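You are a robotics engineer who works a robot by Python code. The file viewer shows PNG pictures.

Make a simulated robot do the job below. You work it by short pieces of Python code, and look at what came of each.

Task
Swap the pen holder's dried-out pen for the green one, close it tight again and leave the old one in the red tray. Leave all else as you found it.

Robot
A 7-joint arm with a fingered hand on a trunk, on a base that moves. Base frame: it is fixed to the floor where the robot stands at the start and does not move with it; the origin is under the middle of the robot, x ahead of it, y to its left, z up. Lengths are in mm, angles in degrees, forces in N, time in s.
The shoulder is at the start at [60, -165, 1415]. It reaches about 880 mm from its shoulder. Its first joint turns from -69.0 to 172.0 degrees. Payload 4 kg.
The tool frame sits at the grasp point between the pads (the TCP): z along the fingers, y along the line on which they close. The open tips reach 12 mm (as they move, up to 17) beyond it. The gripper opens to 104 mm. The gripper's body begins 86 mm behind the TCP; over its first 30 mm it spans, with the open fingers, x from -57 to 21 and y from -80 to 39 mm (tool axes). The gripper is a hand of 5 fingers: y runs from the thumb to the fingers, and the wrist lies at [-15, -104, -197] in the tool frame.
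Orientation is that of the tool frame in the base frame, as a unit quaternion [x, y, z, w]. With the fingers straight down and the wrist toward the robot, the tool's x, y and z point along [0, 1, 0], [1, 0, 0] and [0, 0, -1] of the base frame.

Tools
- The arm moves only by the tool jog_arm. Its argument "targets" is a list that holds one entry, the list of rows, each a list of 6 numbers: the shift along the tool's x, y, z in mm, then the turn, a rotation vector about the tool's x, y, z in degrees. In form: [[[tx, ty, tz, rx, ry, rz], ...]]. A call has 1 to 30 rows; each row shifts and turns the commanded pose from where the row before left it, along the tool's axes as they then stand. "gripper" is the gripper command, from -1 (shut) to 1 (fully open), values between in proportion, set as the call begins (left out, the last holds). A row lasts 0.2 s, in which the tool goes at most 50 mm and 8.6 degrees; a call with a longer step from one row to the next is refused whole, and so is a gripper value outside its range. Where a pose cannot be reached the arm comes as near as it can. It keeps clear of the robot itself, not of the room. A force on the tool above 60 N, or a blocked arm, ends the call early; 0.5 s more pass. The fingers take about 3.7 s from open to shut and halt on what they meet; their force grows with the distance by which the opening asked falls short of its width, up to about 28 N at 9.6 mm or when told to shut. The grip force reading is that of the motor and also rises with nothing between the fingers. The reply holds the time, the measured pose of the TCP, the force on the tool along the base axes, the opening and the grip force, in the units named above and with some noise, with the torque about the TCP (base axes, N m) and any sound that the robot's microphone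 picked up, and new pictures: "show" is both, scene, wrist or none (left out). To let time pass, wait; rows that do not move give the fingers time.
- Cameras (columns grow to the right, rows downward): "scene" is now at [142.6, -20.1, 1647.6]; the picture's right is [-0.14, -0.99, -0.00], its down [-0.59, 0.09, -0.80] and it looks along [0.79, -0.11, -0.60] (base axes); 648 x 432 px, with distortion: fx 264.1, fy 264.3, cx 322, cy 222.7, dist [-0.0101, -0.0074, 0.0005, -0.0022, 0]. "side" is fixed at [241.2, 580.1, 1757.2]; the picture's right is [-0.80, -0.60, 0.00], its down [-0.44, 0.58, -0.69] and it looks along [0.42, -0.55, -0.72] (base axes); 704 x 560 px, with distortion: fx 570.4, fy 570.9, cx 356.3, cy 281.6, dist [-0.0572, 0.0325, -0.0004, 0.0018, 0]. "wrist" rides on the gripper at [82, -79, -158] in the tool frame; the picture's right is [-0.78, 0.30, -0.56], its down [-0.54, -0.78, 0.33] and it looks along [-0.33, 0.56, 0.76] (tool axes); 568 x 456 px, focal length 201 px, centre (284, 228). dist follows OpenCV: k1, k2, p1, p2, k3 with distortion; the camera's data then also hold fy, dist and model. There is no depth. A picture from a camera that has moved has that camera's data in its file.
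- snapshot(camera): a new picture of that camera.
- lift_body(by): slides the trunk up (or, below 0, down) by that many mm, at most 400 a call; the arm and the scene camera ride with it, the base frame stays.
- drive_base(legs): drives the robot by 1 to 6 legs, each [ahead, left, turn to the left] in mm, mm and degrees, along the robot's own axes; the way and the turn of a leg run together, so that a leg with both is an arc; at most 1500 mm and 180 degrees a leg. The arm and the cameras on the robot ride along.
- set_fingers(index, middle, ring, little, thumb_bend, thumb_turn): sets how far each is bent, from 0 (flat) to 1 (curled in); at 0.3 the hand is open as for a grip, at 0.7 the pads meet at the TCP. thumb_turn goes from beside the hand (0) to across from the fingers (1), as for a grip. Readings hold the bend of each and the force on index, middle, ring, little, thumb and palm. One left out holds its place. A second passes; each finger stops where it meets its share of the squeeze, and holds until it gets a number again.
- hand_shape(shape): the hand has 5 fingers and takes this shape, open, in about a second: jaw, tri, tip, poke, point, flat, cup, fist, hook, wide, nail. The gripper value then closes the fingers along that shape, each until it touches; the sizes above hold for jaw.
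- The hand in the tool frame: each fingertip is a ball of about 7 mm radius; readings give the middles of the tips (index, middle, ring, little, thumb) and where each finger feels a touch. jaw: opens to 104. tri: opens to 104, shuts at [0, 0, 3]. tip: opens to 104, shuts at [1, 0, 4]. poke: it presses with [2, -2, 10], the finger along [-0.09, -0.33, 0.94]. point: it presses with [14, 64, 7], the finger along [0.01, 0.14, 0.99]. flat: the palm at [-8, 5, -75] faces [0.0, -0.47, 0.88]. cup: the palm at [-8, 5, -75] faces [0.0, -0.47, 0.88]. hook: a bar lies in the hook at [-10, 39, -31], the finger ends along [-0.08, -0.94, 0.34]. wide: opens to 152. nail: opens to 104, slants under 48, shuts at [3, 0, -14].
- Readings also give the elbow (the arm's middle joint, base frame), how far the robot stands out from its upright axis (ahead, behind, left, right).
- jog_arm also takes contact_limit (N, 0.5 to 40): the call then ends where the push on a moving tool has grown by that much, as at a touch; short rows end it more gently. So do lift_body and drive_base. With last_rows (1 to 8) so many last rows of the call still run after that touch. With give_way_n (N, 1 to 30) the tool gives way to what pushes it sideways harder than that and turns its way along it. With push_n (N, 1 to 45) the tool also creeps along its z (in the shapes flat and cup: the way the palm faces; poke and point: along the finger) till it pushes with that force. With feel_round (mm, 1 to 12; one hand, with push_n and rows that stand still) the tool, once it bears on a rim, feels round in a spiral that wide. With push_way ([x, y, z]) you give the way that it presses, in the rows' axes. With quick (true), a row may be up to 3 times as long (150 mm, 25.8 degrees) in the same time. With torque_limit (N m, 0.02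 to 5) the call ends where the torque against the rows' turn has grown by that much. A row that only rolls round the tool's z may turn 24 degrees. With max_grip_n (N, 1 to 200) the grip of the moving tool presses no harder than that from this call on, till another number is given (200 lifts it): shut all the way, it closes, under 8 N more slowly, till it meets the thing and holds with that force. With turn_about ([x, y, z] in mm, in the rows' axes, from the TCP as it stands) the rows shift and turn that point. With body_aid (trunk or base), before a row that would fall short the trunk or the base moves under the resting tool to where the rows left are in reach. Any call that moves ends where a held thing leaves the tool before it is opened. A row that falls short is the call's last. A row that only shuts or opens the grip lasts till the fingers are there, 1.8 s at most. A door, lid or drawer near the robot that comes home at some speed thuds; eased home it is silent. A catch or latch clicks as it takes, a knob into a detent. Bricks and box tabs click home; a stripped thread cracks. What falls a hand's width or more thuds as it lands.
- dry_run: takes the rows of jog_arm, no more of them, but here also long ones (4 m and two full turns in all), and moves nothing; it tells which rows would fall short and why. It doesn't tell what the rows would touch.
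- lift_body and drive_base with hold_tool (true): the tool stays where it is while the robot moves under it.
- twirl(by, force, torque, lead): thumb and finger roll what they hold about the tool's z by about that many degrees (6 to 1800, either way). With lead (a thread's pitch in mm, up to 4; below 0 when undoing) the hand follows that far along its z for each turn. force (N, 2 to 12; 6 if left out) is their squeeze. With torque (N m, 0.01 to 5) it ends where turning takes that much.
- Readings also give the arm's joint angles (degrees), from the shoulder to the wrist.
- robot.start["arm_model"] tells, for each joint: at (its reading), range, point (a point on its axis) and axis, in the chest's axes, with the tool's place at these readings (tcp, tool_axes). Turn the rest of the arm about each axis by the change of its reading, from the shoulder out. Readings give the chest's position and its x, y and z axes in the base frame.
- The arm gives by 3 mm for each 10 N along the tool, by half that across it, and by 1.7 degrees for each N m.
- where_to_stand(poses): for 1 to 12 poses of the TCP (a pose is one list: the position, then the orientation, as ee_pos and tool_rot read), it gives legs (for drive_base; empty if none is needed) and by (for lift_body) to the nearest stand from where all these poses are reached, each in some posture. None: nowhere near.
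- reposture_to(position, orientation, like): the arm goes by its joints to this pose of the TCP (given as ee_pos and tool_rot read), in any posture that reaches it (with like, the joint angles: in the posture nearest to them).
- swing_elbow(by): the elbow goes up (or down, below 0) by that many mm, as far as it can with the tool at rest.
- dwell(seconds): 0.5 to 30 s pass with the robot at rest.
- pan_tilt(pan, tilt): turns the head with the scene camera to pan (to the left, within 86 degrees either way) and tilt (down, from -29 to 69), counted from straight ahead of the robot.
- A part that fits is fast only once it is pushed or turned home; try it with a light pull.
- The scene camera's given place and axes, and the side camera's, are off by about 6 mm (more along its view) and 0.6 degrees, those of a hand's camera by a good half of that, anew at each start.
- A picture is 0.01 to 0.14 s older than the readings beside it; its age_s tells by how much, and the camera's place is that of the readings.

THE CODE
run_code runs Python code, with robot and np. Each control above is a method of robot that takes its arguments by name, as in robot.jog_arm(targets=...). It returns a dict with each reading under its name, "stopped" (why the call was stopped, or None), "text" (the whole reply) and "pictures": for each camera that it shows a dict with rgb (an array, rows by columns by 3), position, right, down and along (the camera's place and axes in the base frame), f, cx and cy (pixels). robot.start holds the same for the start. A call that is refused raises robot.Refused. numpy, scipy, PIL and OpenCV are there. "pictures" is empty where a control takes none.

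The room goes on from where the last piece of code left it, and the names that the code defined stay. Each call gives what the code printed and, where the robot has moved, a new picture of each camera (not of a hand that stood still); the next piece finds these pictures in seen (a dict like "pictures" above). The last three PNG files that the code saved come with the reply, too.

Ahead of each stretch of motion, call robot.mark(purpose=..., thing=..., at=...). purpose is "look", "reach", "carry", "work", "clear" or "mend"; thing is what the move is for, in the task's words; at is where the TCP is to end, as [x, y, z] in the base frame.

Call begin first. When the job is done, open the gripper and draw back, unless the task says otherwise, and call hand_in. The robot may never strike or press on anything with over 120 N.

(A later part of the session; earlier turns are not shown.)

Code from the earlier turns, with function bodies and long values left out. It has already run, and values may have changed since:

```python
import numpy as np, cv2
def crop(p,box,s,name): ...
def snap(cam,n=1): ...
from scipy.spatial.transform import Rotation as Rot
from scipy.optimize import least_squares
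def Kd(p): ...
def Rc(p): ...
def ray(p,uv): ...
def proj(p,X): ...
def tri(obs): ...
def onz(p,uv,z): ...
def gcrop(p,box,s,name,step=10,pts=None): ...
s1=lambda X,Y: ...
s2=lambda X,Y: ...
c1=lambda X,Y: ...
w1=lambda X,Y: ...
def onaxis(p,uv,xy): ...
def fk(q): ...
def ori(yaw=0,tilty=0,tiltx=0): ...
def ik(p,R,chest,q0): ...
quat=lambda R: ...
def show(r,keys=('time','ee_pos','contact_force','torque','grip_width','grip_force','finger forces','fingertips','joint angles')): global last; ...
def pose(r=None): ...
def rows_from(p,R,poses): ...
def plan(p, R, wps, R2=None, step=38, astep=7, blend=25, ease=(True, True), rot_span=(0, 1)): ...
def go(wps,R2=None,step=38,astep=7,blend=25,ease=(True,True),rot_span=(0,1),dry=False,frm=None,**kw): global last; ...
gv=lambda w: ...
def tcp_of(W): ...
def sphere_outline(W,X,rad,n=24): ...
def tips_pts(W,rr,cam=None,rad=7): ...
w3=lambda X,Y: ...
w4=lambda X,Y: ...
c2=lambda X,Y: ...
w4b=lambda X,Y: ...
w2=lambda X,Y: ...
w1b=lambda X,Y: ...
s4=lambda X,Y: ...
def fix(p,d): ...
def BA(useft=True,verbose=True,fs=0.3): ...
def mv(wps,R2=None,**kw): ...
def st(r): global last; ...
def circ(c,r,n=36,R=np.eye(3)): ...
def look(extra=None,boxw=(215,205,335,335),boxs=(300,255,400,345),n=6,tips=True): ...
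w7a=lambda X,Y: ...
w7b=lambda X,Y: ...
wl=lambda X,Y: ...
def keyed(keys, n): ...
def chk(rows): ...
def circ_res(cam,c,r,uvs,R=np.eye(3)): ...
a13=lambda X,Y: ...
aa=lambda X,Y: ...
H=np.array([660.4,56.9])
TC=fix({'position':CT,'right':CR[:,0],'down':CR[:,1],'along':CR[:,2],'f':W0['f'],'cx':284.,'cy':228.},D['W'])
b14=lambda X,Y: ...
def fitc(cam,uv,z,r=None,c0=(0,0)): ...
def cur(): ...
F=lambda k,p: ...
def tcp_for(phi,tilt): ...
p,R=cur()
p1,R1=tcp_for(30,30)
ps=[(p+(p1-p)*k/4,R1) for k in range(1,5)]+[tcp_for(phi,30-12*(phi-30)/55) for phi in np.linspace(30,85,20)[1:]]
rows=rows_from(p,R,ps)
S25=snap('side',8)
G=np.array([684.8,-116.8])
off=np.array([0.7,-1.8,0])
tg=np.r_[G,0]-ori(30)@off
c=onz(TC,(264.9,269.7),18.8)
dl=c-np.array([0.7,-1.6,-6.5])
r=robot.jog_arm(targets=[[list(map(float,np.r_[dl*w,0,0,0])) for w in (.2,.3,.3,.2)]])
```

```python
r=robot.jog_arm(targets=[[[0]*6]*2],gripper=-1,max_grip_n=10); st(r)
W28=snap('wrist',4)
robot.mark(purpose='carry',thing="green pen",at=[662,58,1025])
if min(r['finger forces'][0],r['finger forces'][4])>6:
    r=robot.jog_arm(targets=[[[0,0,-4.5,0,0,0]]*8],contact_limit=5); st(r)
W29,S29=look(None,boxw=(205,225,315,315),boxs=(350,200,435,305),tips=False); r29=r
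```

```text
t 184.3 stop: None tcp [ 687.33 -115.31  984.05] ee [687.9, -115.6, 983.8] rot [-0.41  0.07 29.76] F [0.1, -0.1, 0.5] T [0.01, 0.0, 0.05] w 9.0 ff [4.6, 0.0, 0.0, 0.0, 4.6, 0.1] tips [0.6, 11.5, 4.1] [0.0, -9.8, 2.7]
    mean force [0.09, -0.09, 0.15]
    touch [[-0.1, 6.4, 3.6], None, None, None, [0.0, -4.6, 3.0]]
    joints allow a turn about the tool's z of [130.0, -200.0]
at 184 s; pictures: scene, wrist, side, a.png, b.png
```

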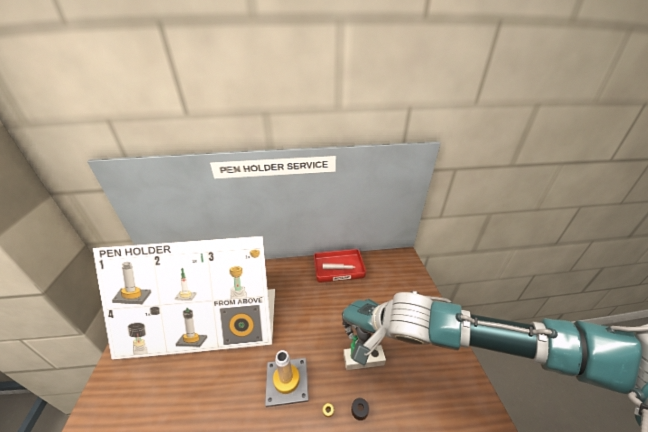

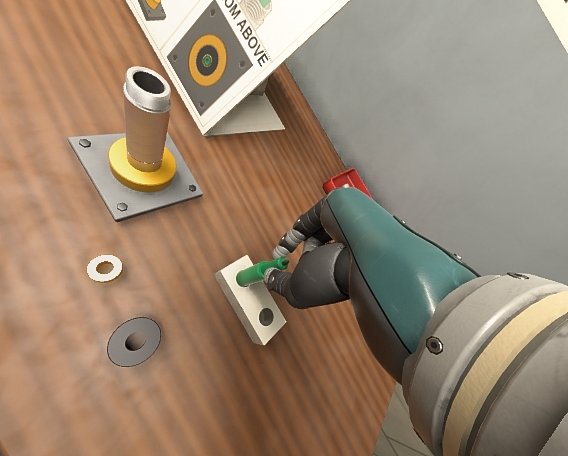

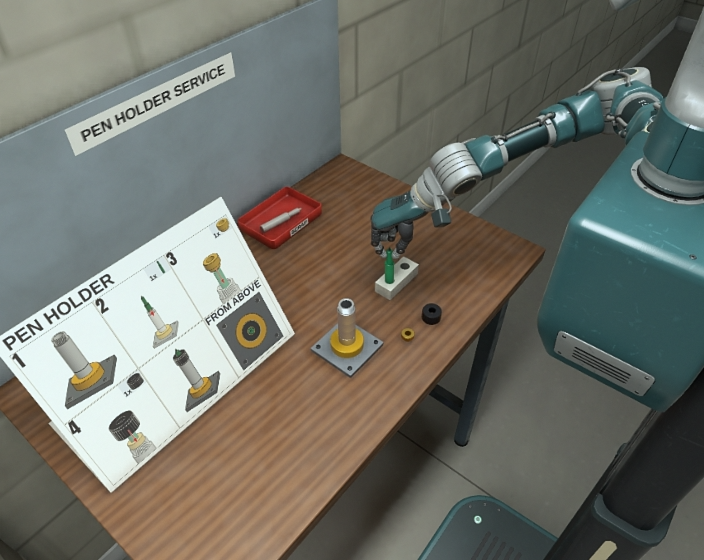

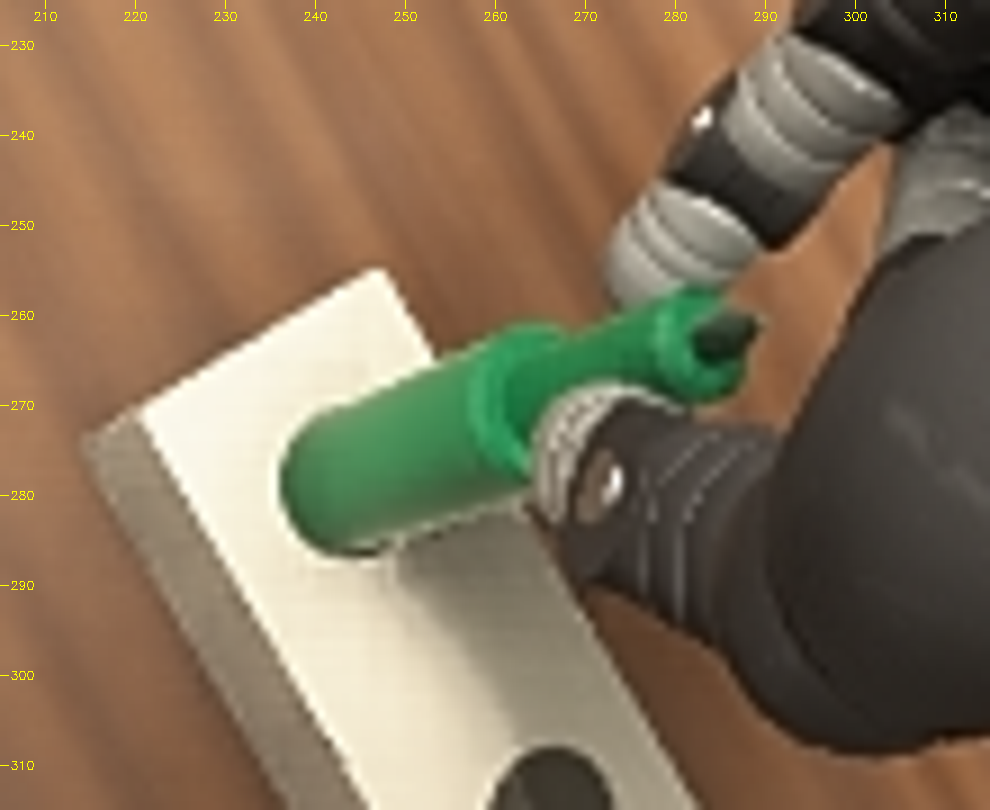

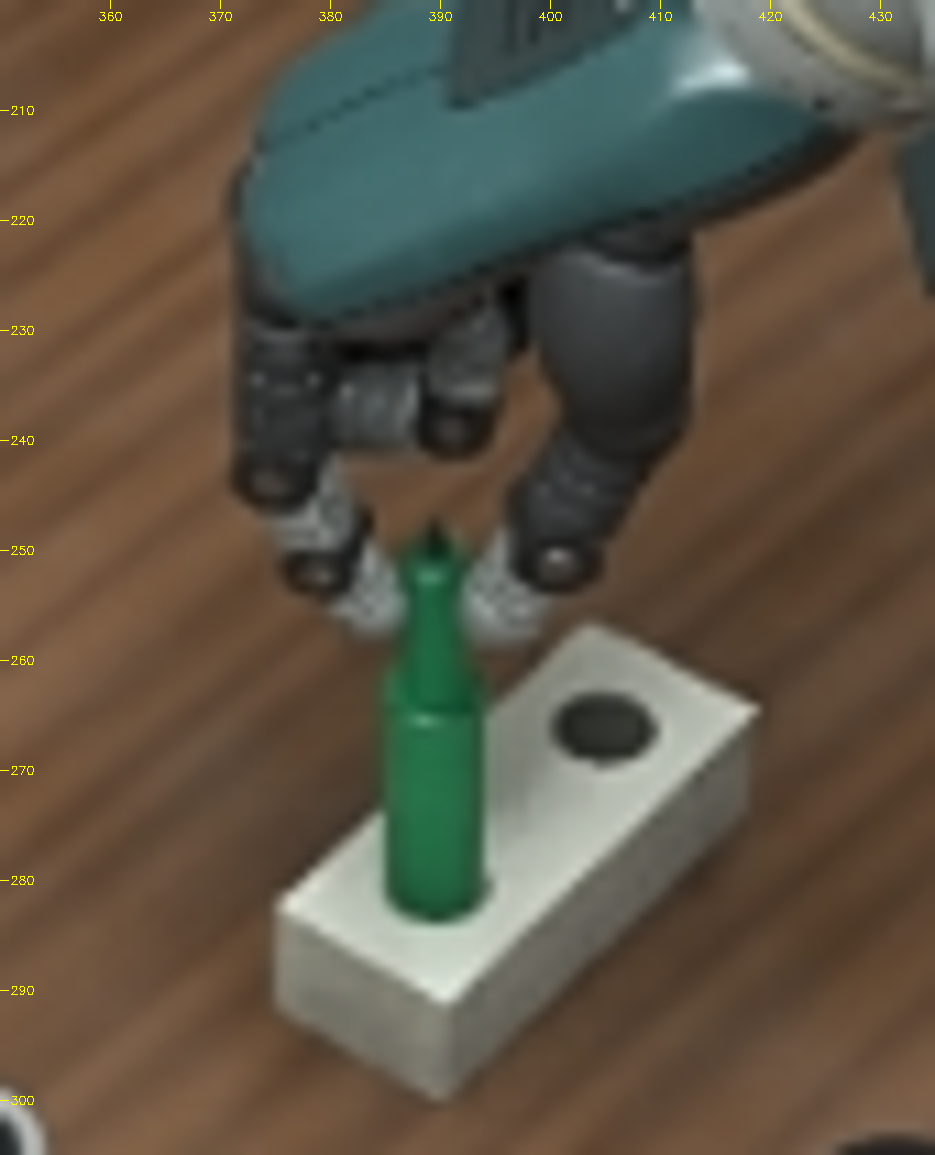

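```python
print(r['grip_force'])
r=robot.jog_arm(targets=[[[0]*6]*3],gripper=-1,max_grip_n=10); st(r); print(r['grip_force'])
W29,S29=look(None,boxw=(205,225,315,315),boxs=(350,200,435,305),tips=False); r29=r
```

```text
4.9
t 185.0 stop: None tcp [ 687.33 -115.31  984.05] ee [687.9, -115.6, 983.8] rot [-0.41  0.07 29.76] F [0.0, 0.2, 0.0] T [-0.04, 0.03, -0.03] w 9.2 ff [4.4, 0.0, 0.1, 0.0, 4.4, 0.1] tips [0.6, 11.5, 4.1] [0.0, -9.8, 2.7]
    mean force [0.1, 0.35, -0.11]
    touch [[-0.2, 6.9, 4.4], None, None, None, [0.0, -4.6, 3.5]]
    joints allow a turn about the tool's z of [130.0, -200.0]
4.3
at 185 s; pictures: scene, wrist, side, a.png, b.png
```

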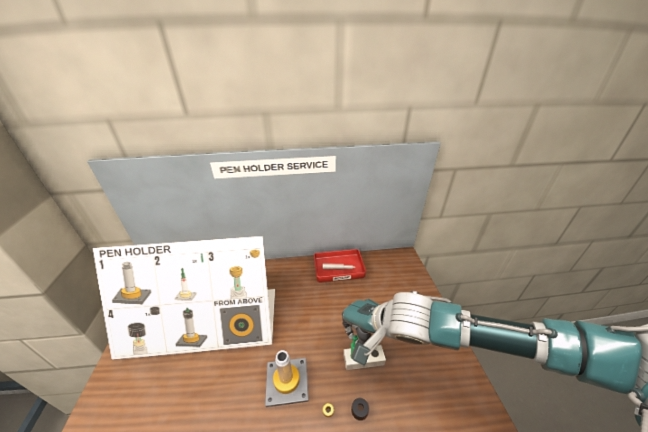

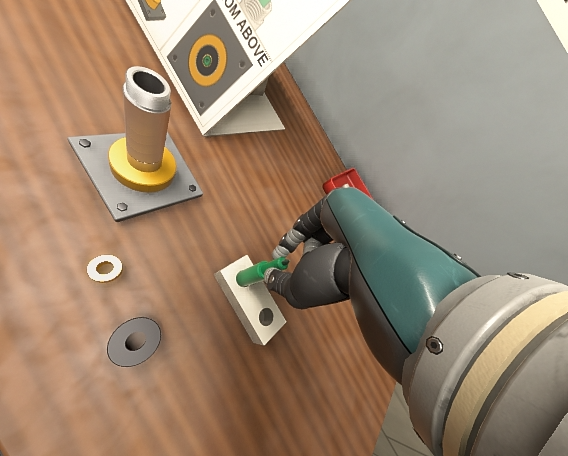

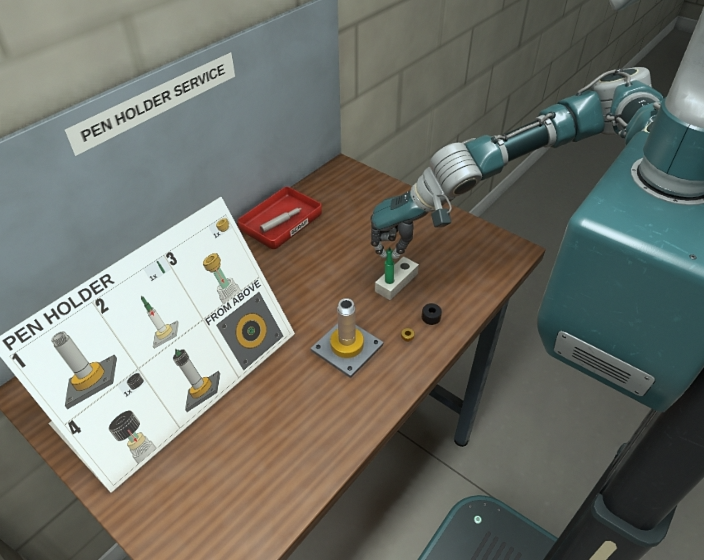

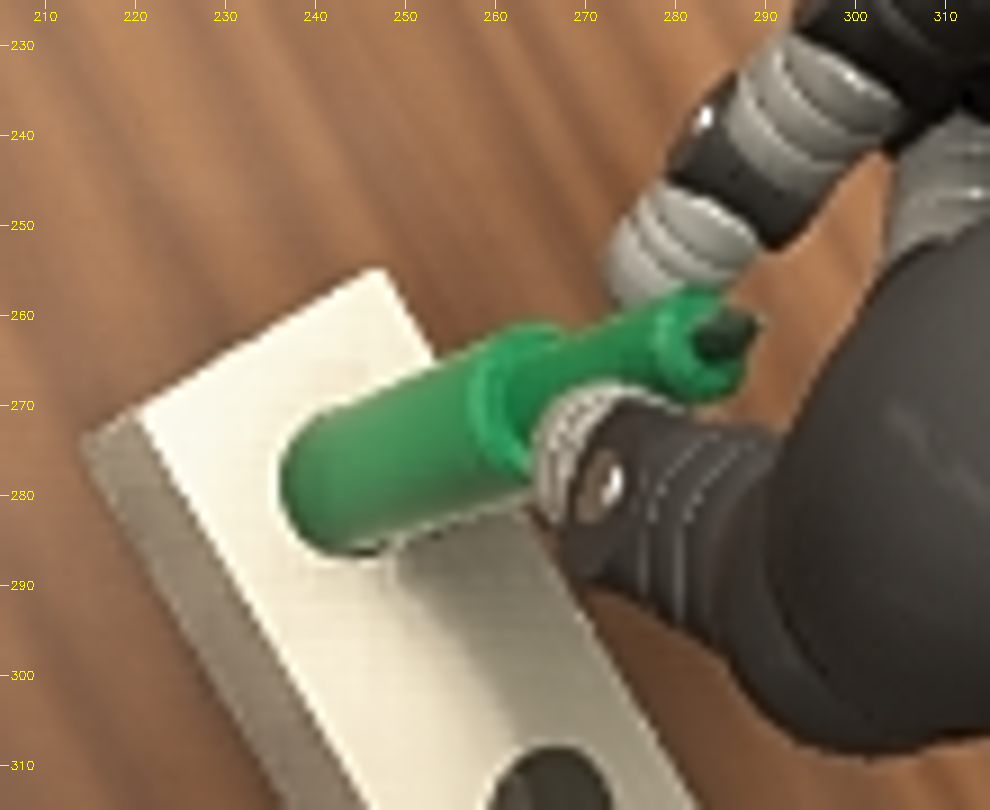

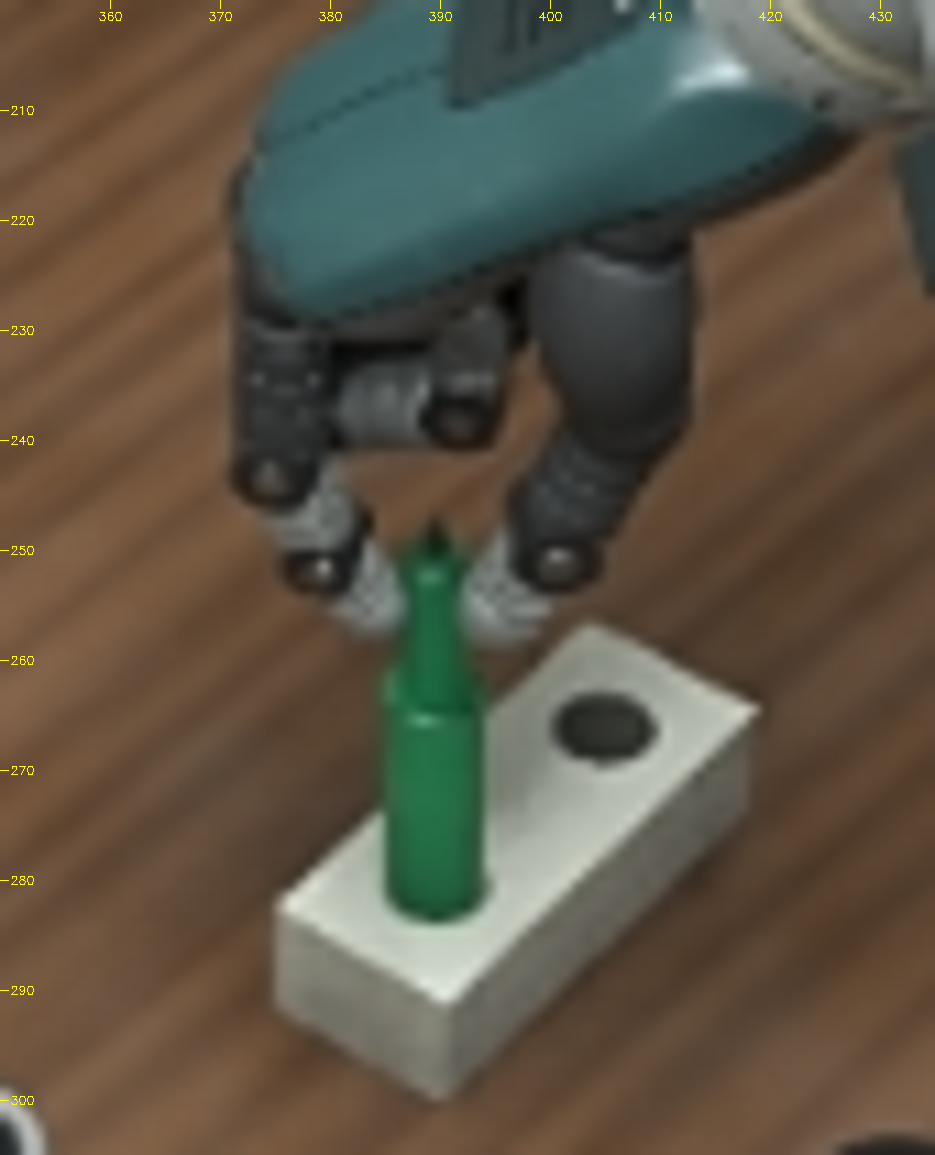

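```python
r=robot.jog_arm(targets=[[[0,0,-4.5,0,0,0]]*8],contact_limit=4); st(r)
W30,S30=look(None,boxw=(205,225,315,315),boxs=(350,200,435,305),tips=False); r30=r
```

```text
t 187.0 stop: None tcp [ 686.89 -115.45 1021.4 ] ee [687.2, -115.1, 1021.3] rot [-0.39  0.05 29.68] F [-0.1, -0.4, -0.3] T [0.03, 0.02, -0.02] w 9.2 ff [4.6, 0.0, 0.0, 0.0, 4.5, 0.0] tips [0.6, 11.5, 4.1] [0.0, -9.8, 2.7]
    touch [[0.4, 7.2, 3.7], None, None, None, [-0.2, -4.5, 3.2]]
    joints allow a turn about the tool's z of [130.0, -200.0]
at 187 s; pictures: scene, wrist, side, a.png, b.png
```

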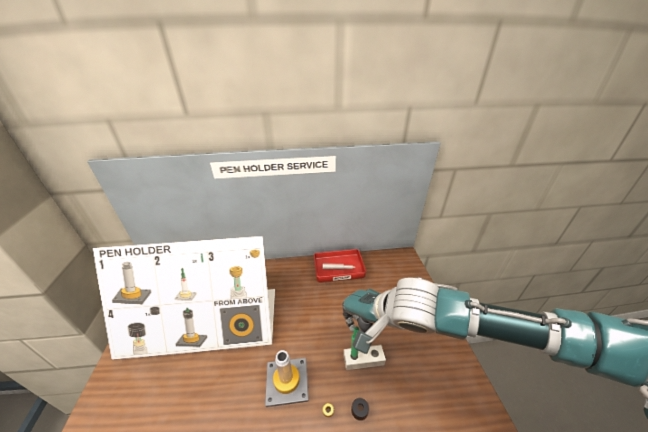

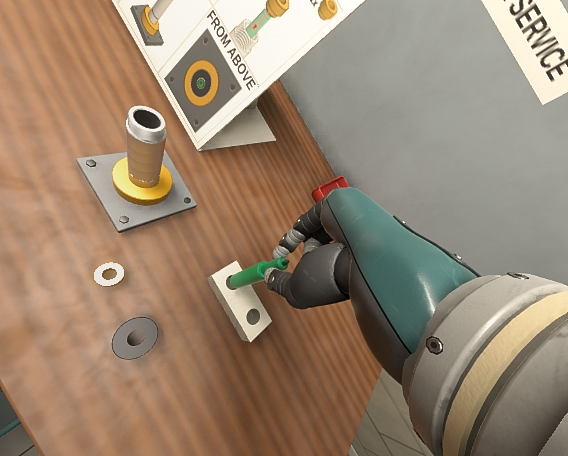

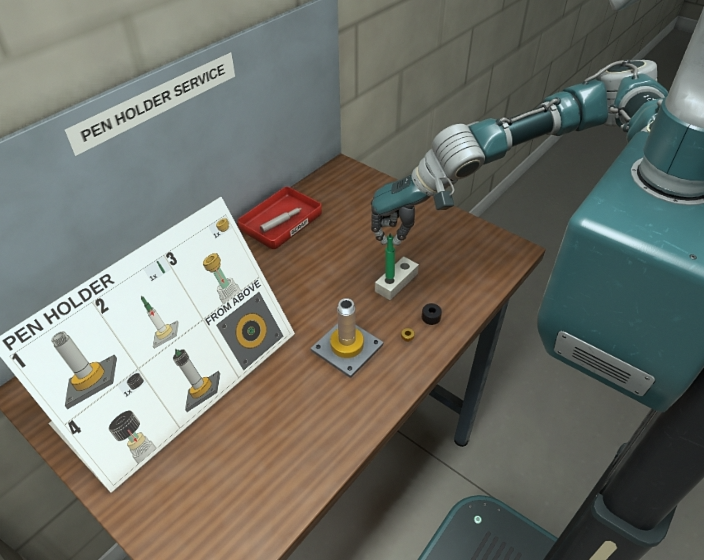

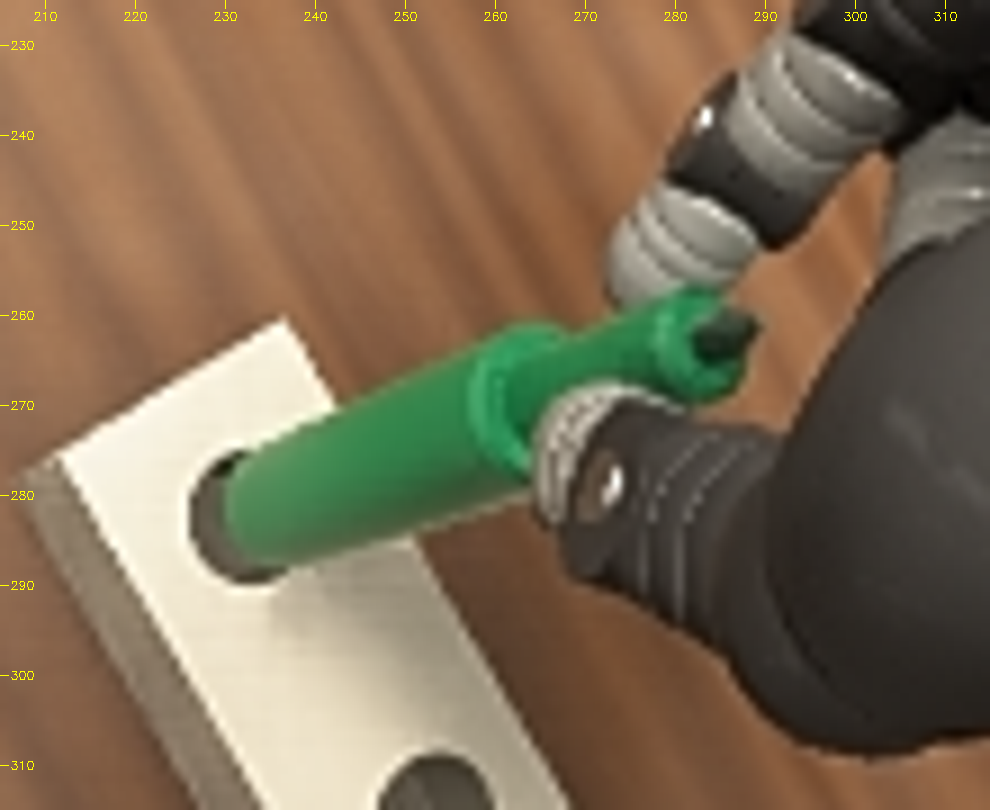

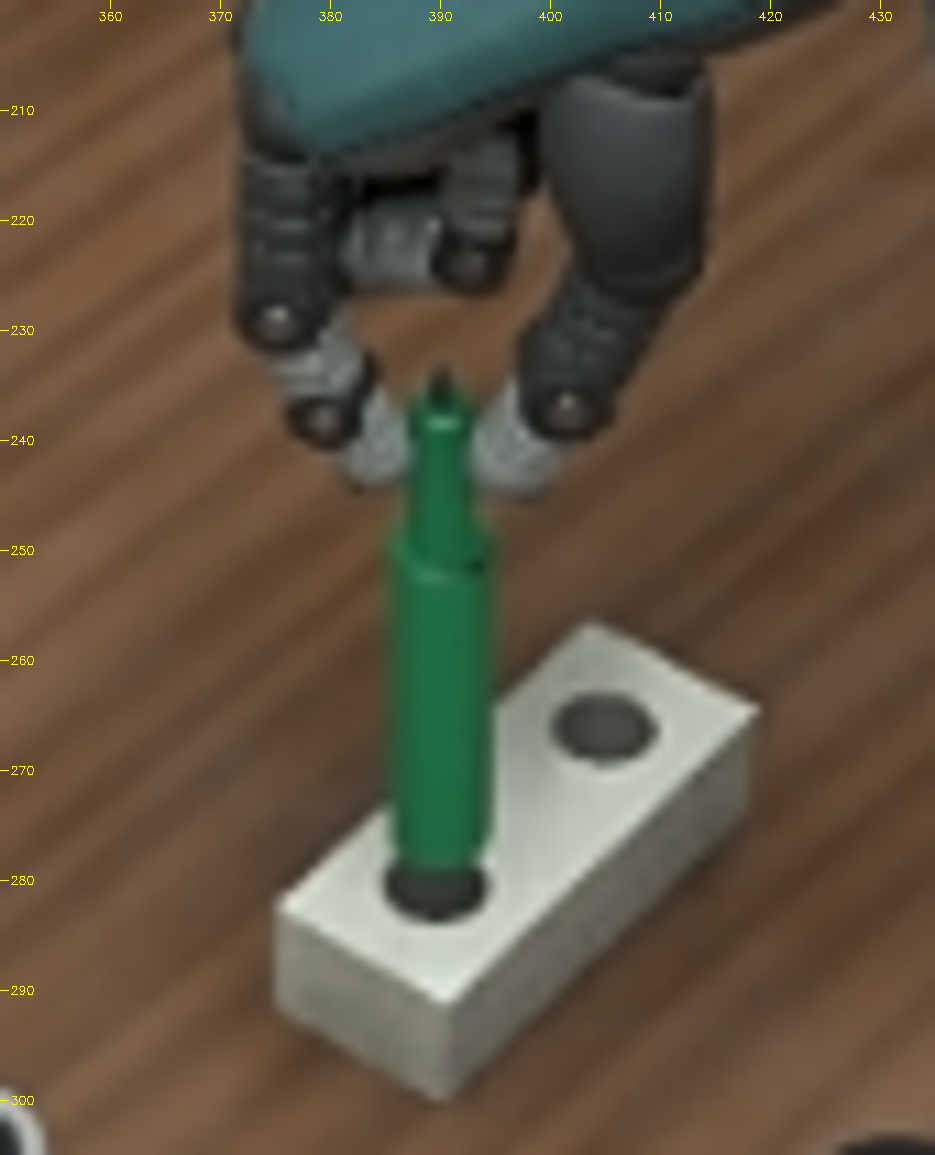

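```python
wm=lambda X,Y:(205+X/9,225+Y/9)
top=onz(TC,wm(701,343),-6.5); print(top)
uv=[wm(*x) for x in [(255,450),(233,475),(224,510),(232,542),(255,563),(285,569)]]
for z in (98,100,102): print(z,fitc(TC,uv,z,r=9.0))
uv=[wm(*x) for x in [(540,322),(500,333),(474,365),(468,405),(485,447),(520,472)]]
print('shoulder',fitc(TC,uv,26))
uv=[wm(*x) for x in [(225,452),(200,475),(189,515),(200,555),(245,584),(275,578)]]
print('hole',fitc(TC,uv,112.8))
uv=[wm(*x) for x in [(245,448),(222,475),(213,508),(222,543),(245,563),(275,568)]]
for z in (100,102,104): print('old',z,fitc(TC,uv,z,r=9.0))
```

```text
[-1.07  1.07 -6.5 ]
98 (array([ 0.48, -2.67, 12.  ]), np.float64(0.14636059895673356))
100 (array([-0.05, -2.16, 12.  ]), np.float64(0.13323130397482114))
102 (array([-0.57, -1.66, 12.  ]), np.float64(0.12372683698058004))
shoulder (array([-0.16,  0.72,  8.76]), np.float64(0.14692757590905434))
hole (array([-0.15, -1.55, 10.15]), np.float64(0.11881097424461418))
old 100 (array([ 1.46, -2.73, 12.  ]), np.float64(0.17536371888094499))
old 102 (array([ 0.94, -2.24, 12.  ]), np.float64(0.1703610070081144))
old 104 (array([ 0.43, -1.74, 12.  ]), np.float64(0.16570570078501226))
at 187 s; pictures: none, as the robot has not moved
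```

```python
bot=np.array([-0.05,-2.1,100]); ax=bot-np.array([-0.7,1.1,-6.5]); ax/=np.linalg.norm(ax)
Rl=Rot.from_rotvec(np.cross(ax,[0,0,1.])).as_matrix(); Rp=ori(30)@Rl; print(Rp@ax)
tg=np.r_[H,1008.5+7]-Rp@bot; print(tg)
p,R=cur()
r=mv([[p[0]-3,p[1]+15,1095],[668,-5,tg[2]+22],tg+[0,0,20],tg],Rp,step=26,blend=30)
W31,S31=look(None,boxw=(205,250,285,310),boxs=(325,270,370,325),tips=False,n=8); r31=r
C31=snap('scene',8); gcrop(C31,(262,330,302,380),20,'c.png',step=5)
```

```text
[-0. -0. -1.]
[ 659.29   57.02 1115.52]
t 189.9 stop: None tcp [ 657.23   56.86 1116.32] ee [657.6, 57.0, 1116.9] rot [ 0.23 -1.62 30.11] F [0.0, -0.4, -0.9] T [0.0, -0.01, -0.01] w 9.2 ff [4.5, 0.0, 0.0, 0.1, 4.5, 0.0] tips [0.6, 11.5, 4.1] [0.0, -9.8, 2.7]
    touch [[-0.2, 6.4, 4.2], None, None, None, [0.0, -4.5, 3.4]]
    joints allow a turn about the tool's z of [100.0, -230.0]
at 190 s; pictures: scene, wrist, side, a.png, b.png, c.png
```

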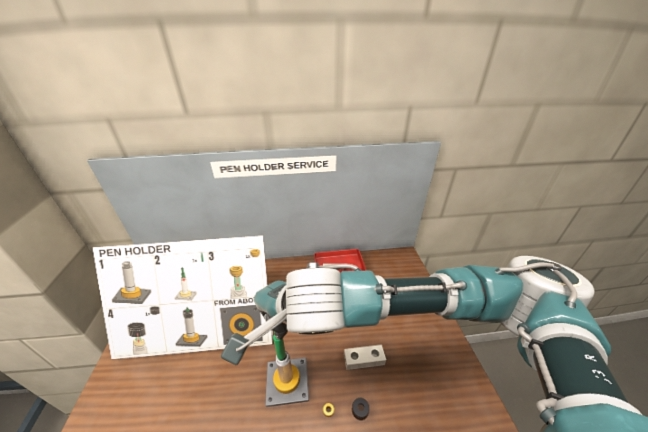

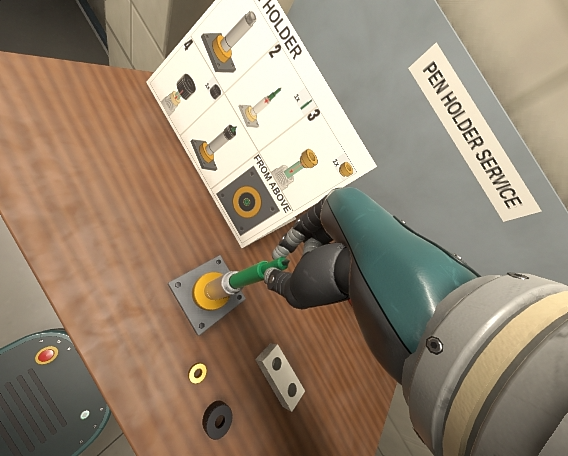

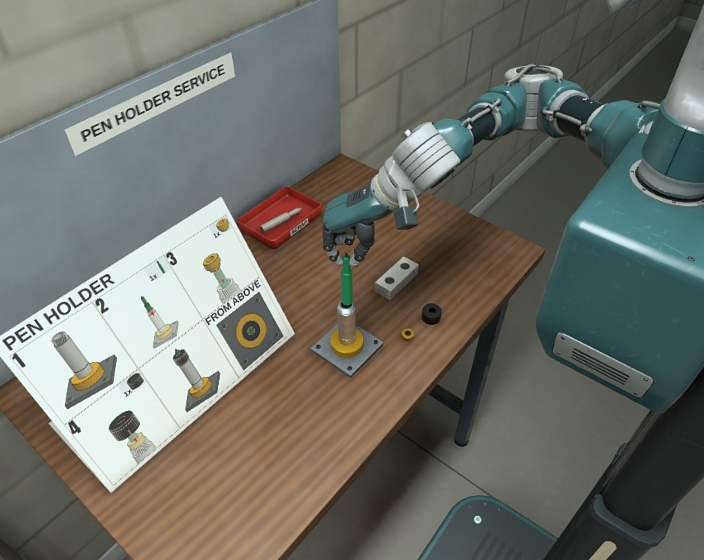

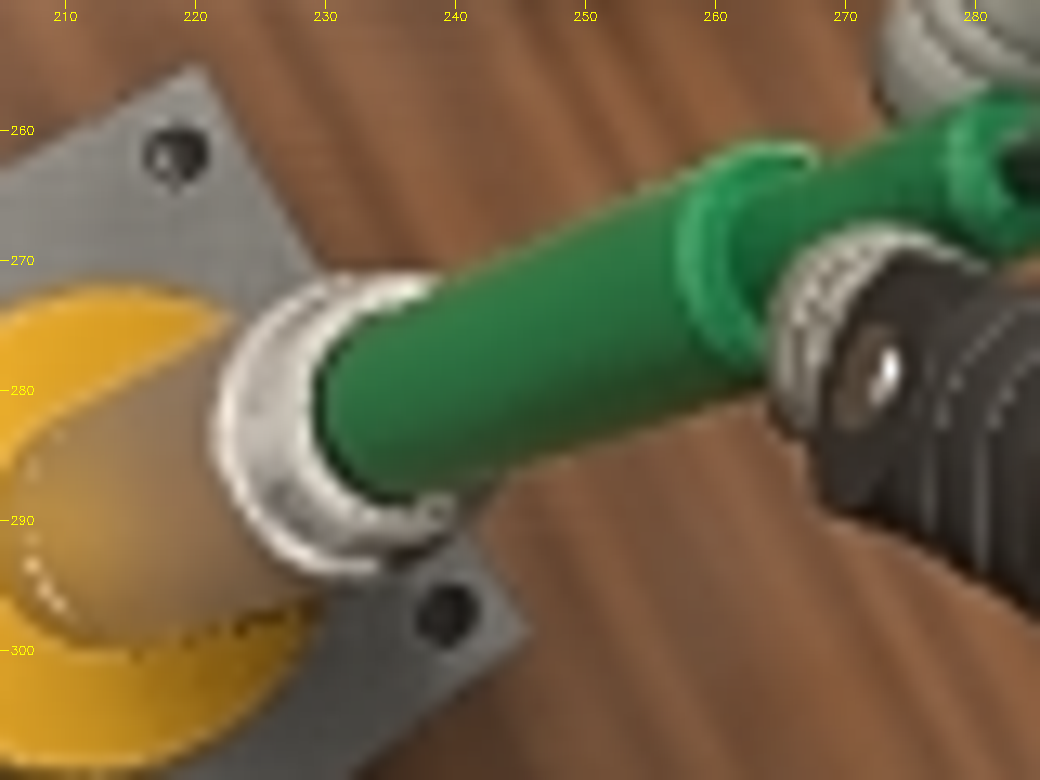

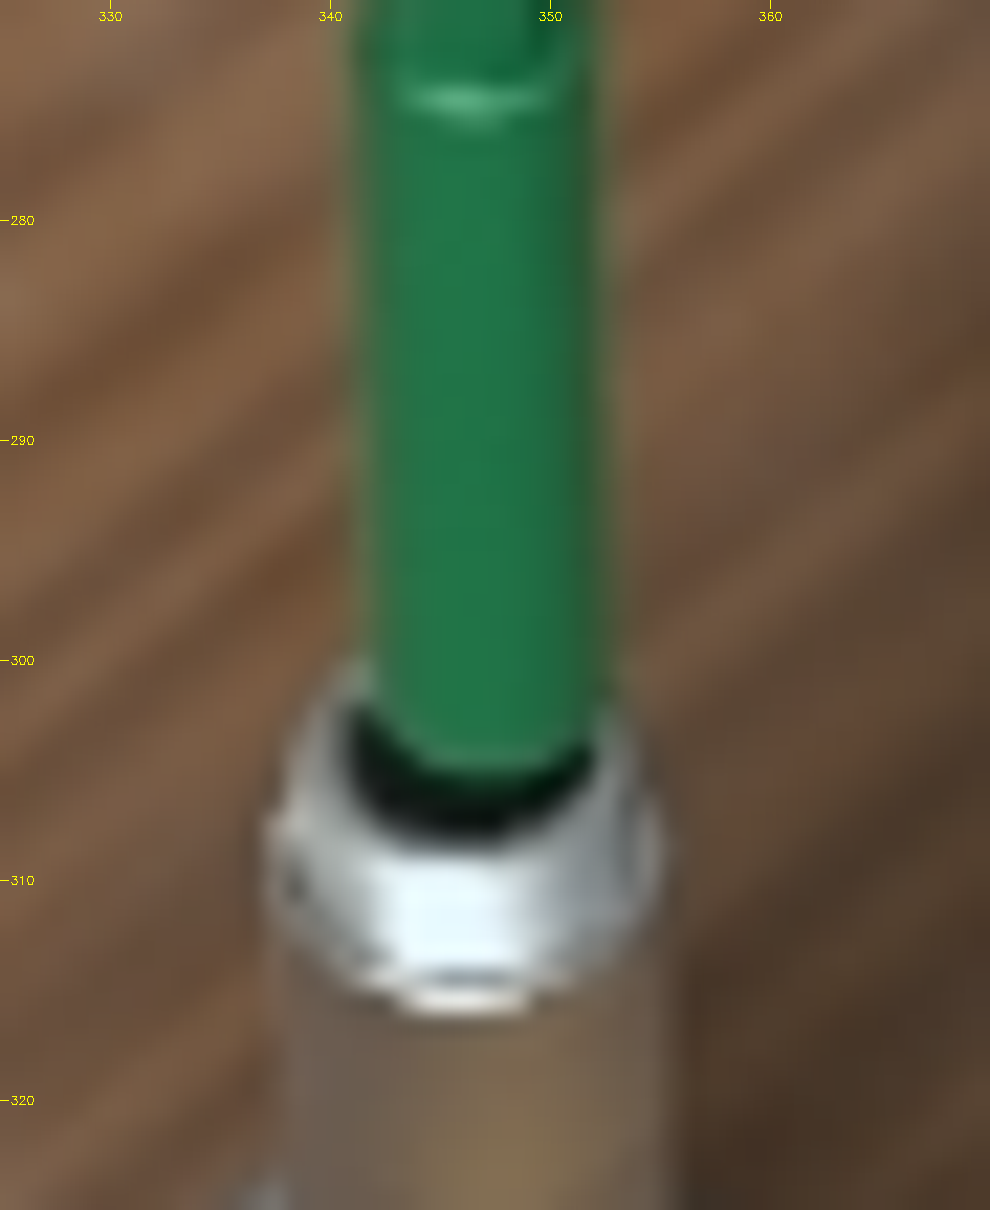

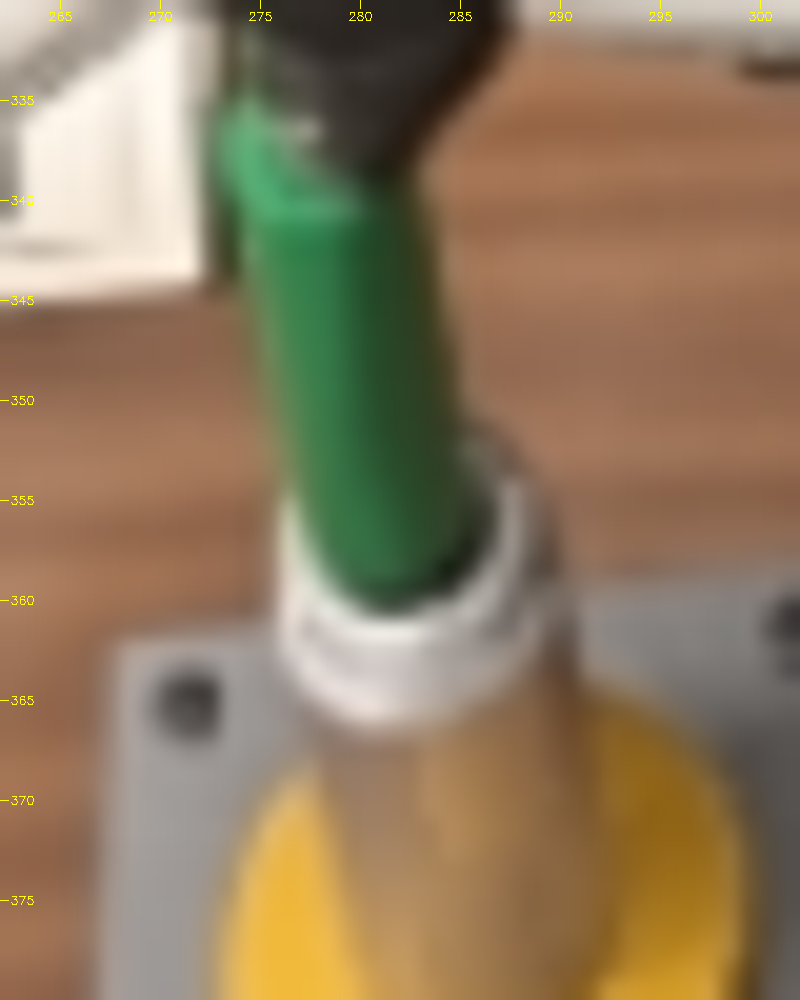

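```python
def fit3(views,r,c0):
    c0=np.array(c0,float)
    s=least_squares(lambda x:np.concatenate([circ_res(cam,c0+x-10,r,uv) for cam,uv in views]),[10.,10,10],diff_step=1e-3)
    return c0+s.x-10,np.abs(s.fun).max()
wa=lambda X,Y:(205+X/13,250+Y/13); sa=lambda X,Y:(325+X/22,270+Y/22)
Wf=F('W',W31); Sf=F('S',S31)
cb,e=fit3([(Wf,[wa(*x) for x in [(385,309),(345,330),(317,375),(312,420),(332,470),(365,498),(400,504)]]),
           (Sf,[sa(*x) for x in [(341,730),(348,785),(390,832),(460,851),(530,838),(580,795),(597,755)]])],10.15,[*H,1008.5]); print(cb,e)
cp,e=fit3([(Wf,[wm(*x) for x in [(255,450),(233,475),(224,510),(232,542),(255,563),(285,569)]]),
           (Sf,[sa(*x) for x in [(368,700),(392,748),(435,775),(485,783),(540,772),(585,740),(602,700)]])],9.0,[*H,1016]); print(cp,e)
print(cb-cp)
```

```text
[ 660.9    55.82 1006.76] 0.26922614091380853
[ 657.65   56.6  1015.92] 0.302521402372473
[ 3.25 -0.78 -9.16]
at 190 s; pictures: none, as the robot has not moved
```

```python
def rel(dv,n=1,**kw):
    R=cur()[1]; v=R.T@np.array(dv,float)/n
    r=robot.jog_arm(targets=[[[float(v[0]),float(v[1]),float(v[2]),0,0,0]]*n],**kw); st(r); return r
r=rel([2.7,-0.6,-6],2)
W32,S32=look(None,boxw=(205,250,285,310),boxs=(325,270,370,325),tips=False,n=8); r32=r
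C32=snap('scene',8); gcrop(C32,(262,330,302,380),20,'c.png',step=5)
```

```text
t 190.8 stop: None tcp [ 660.49   56.77 1109.68] ee [661.4, 56.9, 1109.6] rot [ 0.13 -1.65 30.08] F [-0.5, 0.4, -0.7] T [-0.01, -0.01, 0.03] w 9.2 ff [4.5, 0.0, 0.0, 0.0, 4.4, 0.0] tips [0.6, 11.5, 4.1] [0.0, -9.8, 2.7]
    touch [[-0.3, 7.0, 4.0], None, None, None, [-0.1, -4.9, 3.4]]
    joints allow a turn about the tool's z of [110.0, -230.0]
at 191 s; pictures: scene, wrist, side, a.png, b.png, c.png
```

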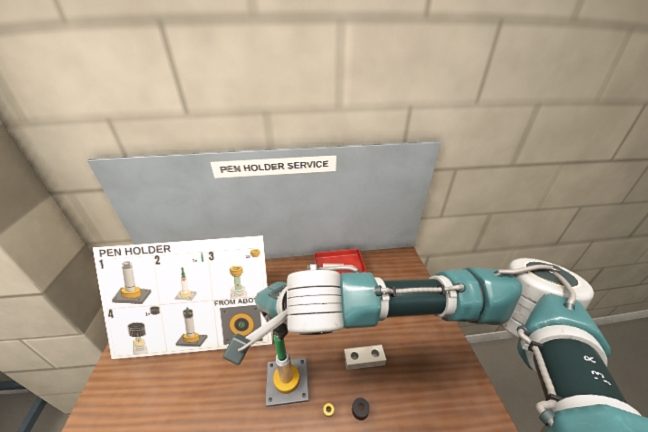

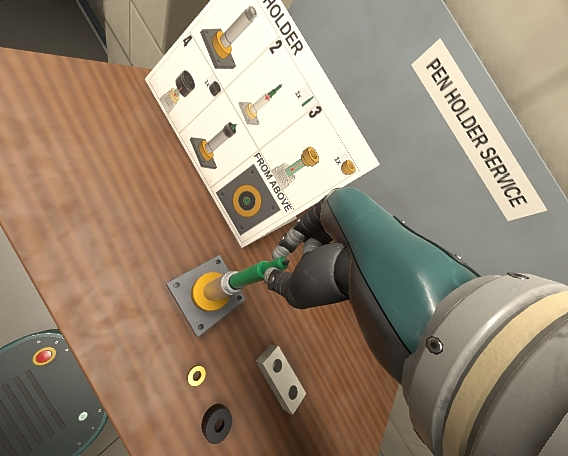

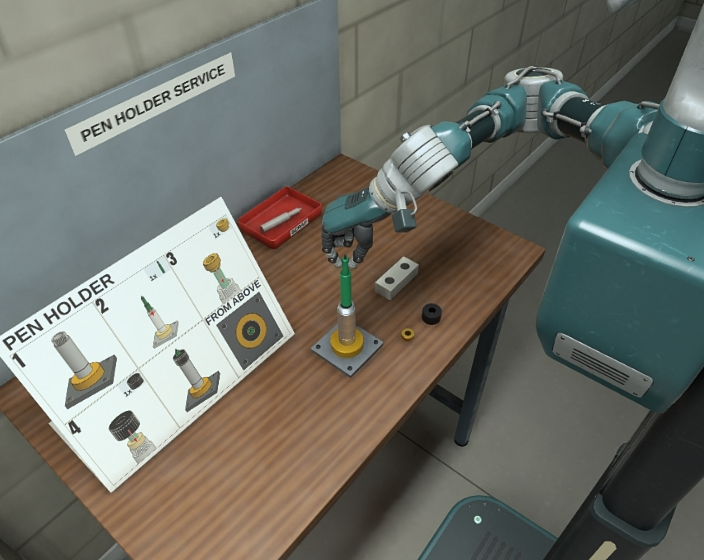

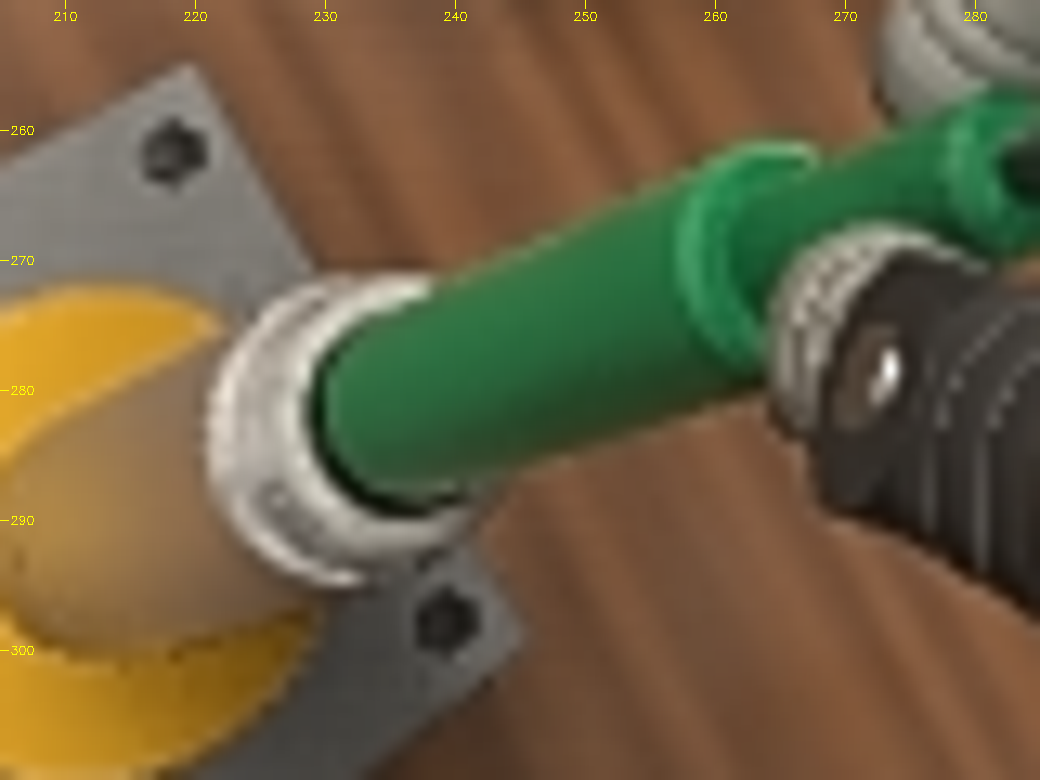

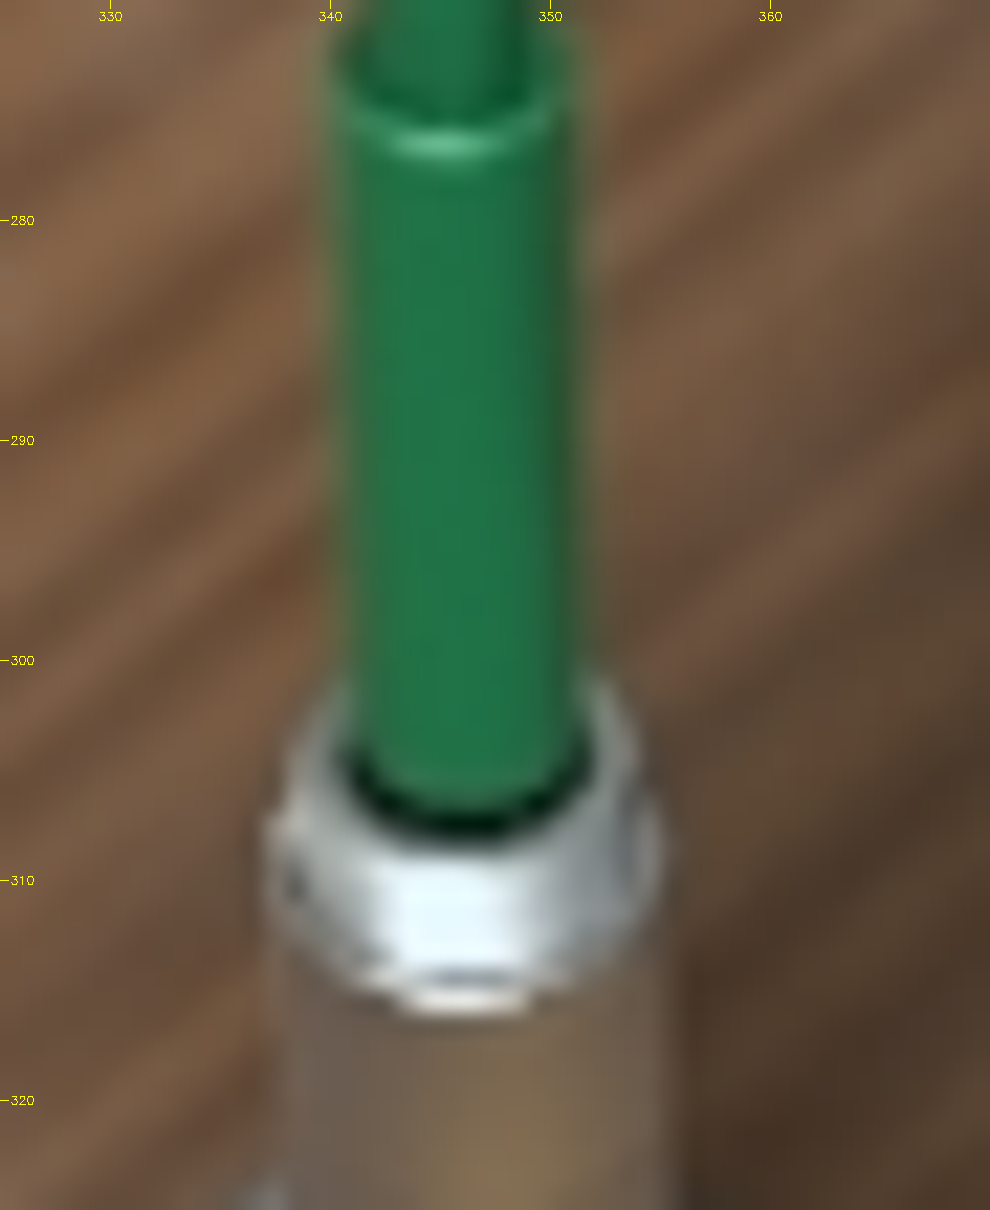

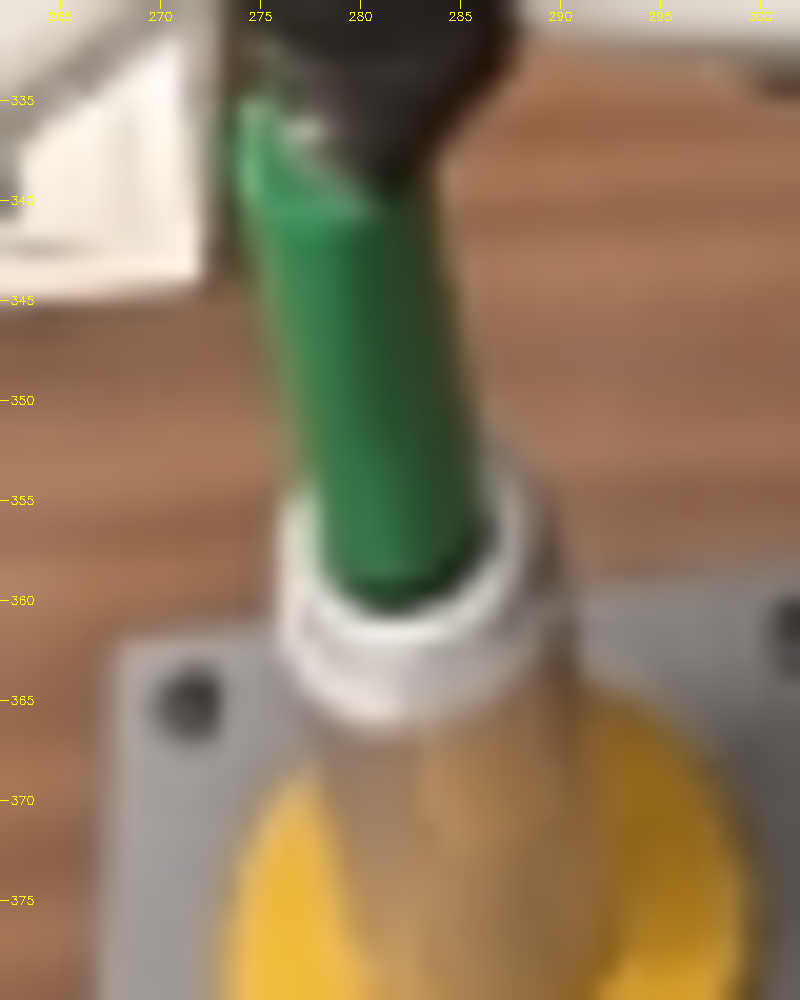

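```python
r=rel([-0.5,-0.3,-14],7,contact_limit=2.5)
if r['stopped'] is None:
    W33=snap('wrist',2)
    r=rel([-0.3,0,-60],15,contact_limit=2.5)
W34,S34=look(None,boxw=(225,225,315,305),boxs=(315,260,380,325),tips=False); r34=r
```

```text
t 192.6 stop: None tcp [ 660.97   57.21 1095.2 ] ee [660.9, 58.0, 1095.4] rot [ 0.15 -1.64 30.11] F [-0.3, -0.4, -0.6] T [-0.04, 0.0, 0.04] w 9.2 ff [4.5, 0.0, 0.0, 0.1, 4.6, 0.1] tips [0.6, 11.5, 4.1] [0.0, -9.8, 2.7]
    touch [[0.0, 7.0, 4.0], None, None, None, [0.2, -5.0, 3.3]]
    joints allow a turn about the tool's z of [110.0, -230.0]
t 195.3 stop: stopped in row 11: the force on the tool changed by as much as was asked; the commanded pose now lies on the row's line, as far along as the tool got tcp [ 660.5    55.08 1058.07] ee [660.4, 55.5, 1058.3] rot [ 0.26 -1.61 30.14] F [-1.3, 1.4, -1.2] T [0.0, -0.02, 0.01] w 7.2 ff [5.5, 0.1, 0.0, 0.0, 5.3, 0.0] tips [0.6, 11.5, 4.1] [0.9, -10.5, 2.6]
    touch [[1.1, 8.0, 4.2], None, None, None, [0.1, -4.2, 3.7]]
    joints allow a turn about the tool's z of [110.0, -220.0]
    stopped in row 11 the force on the tool changed by as much as was asked; the commanded pose now lies on the row's line, as far along as the tool got
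at 195 s; pictures: scene, wrist, side, a.png, b.png
```

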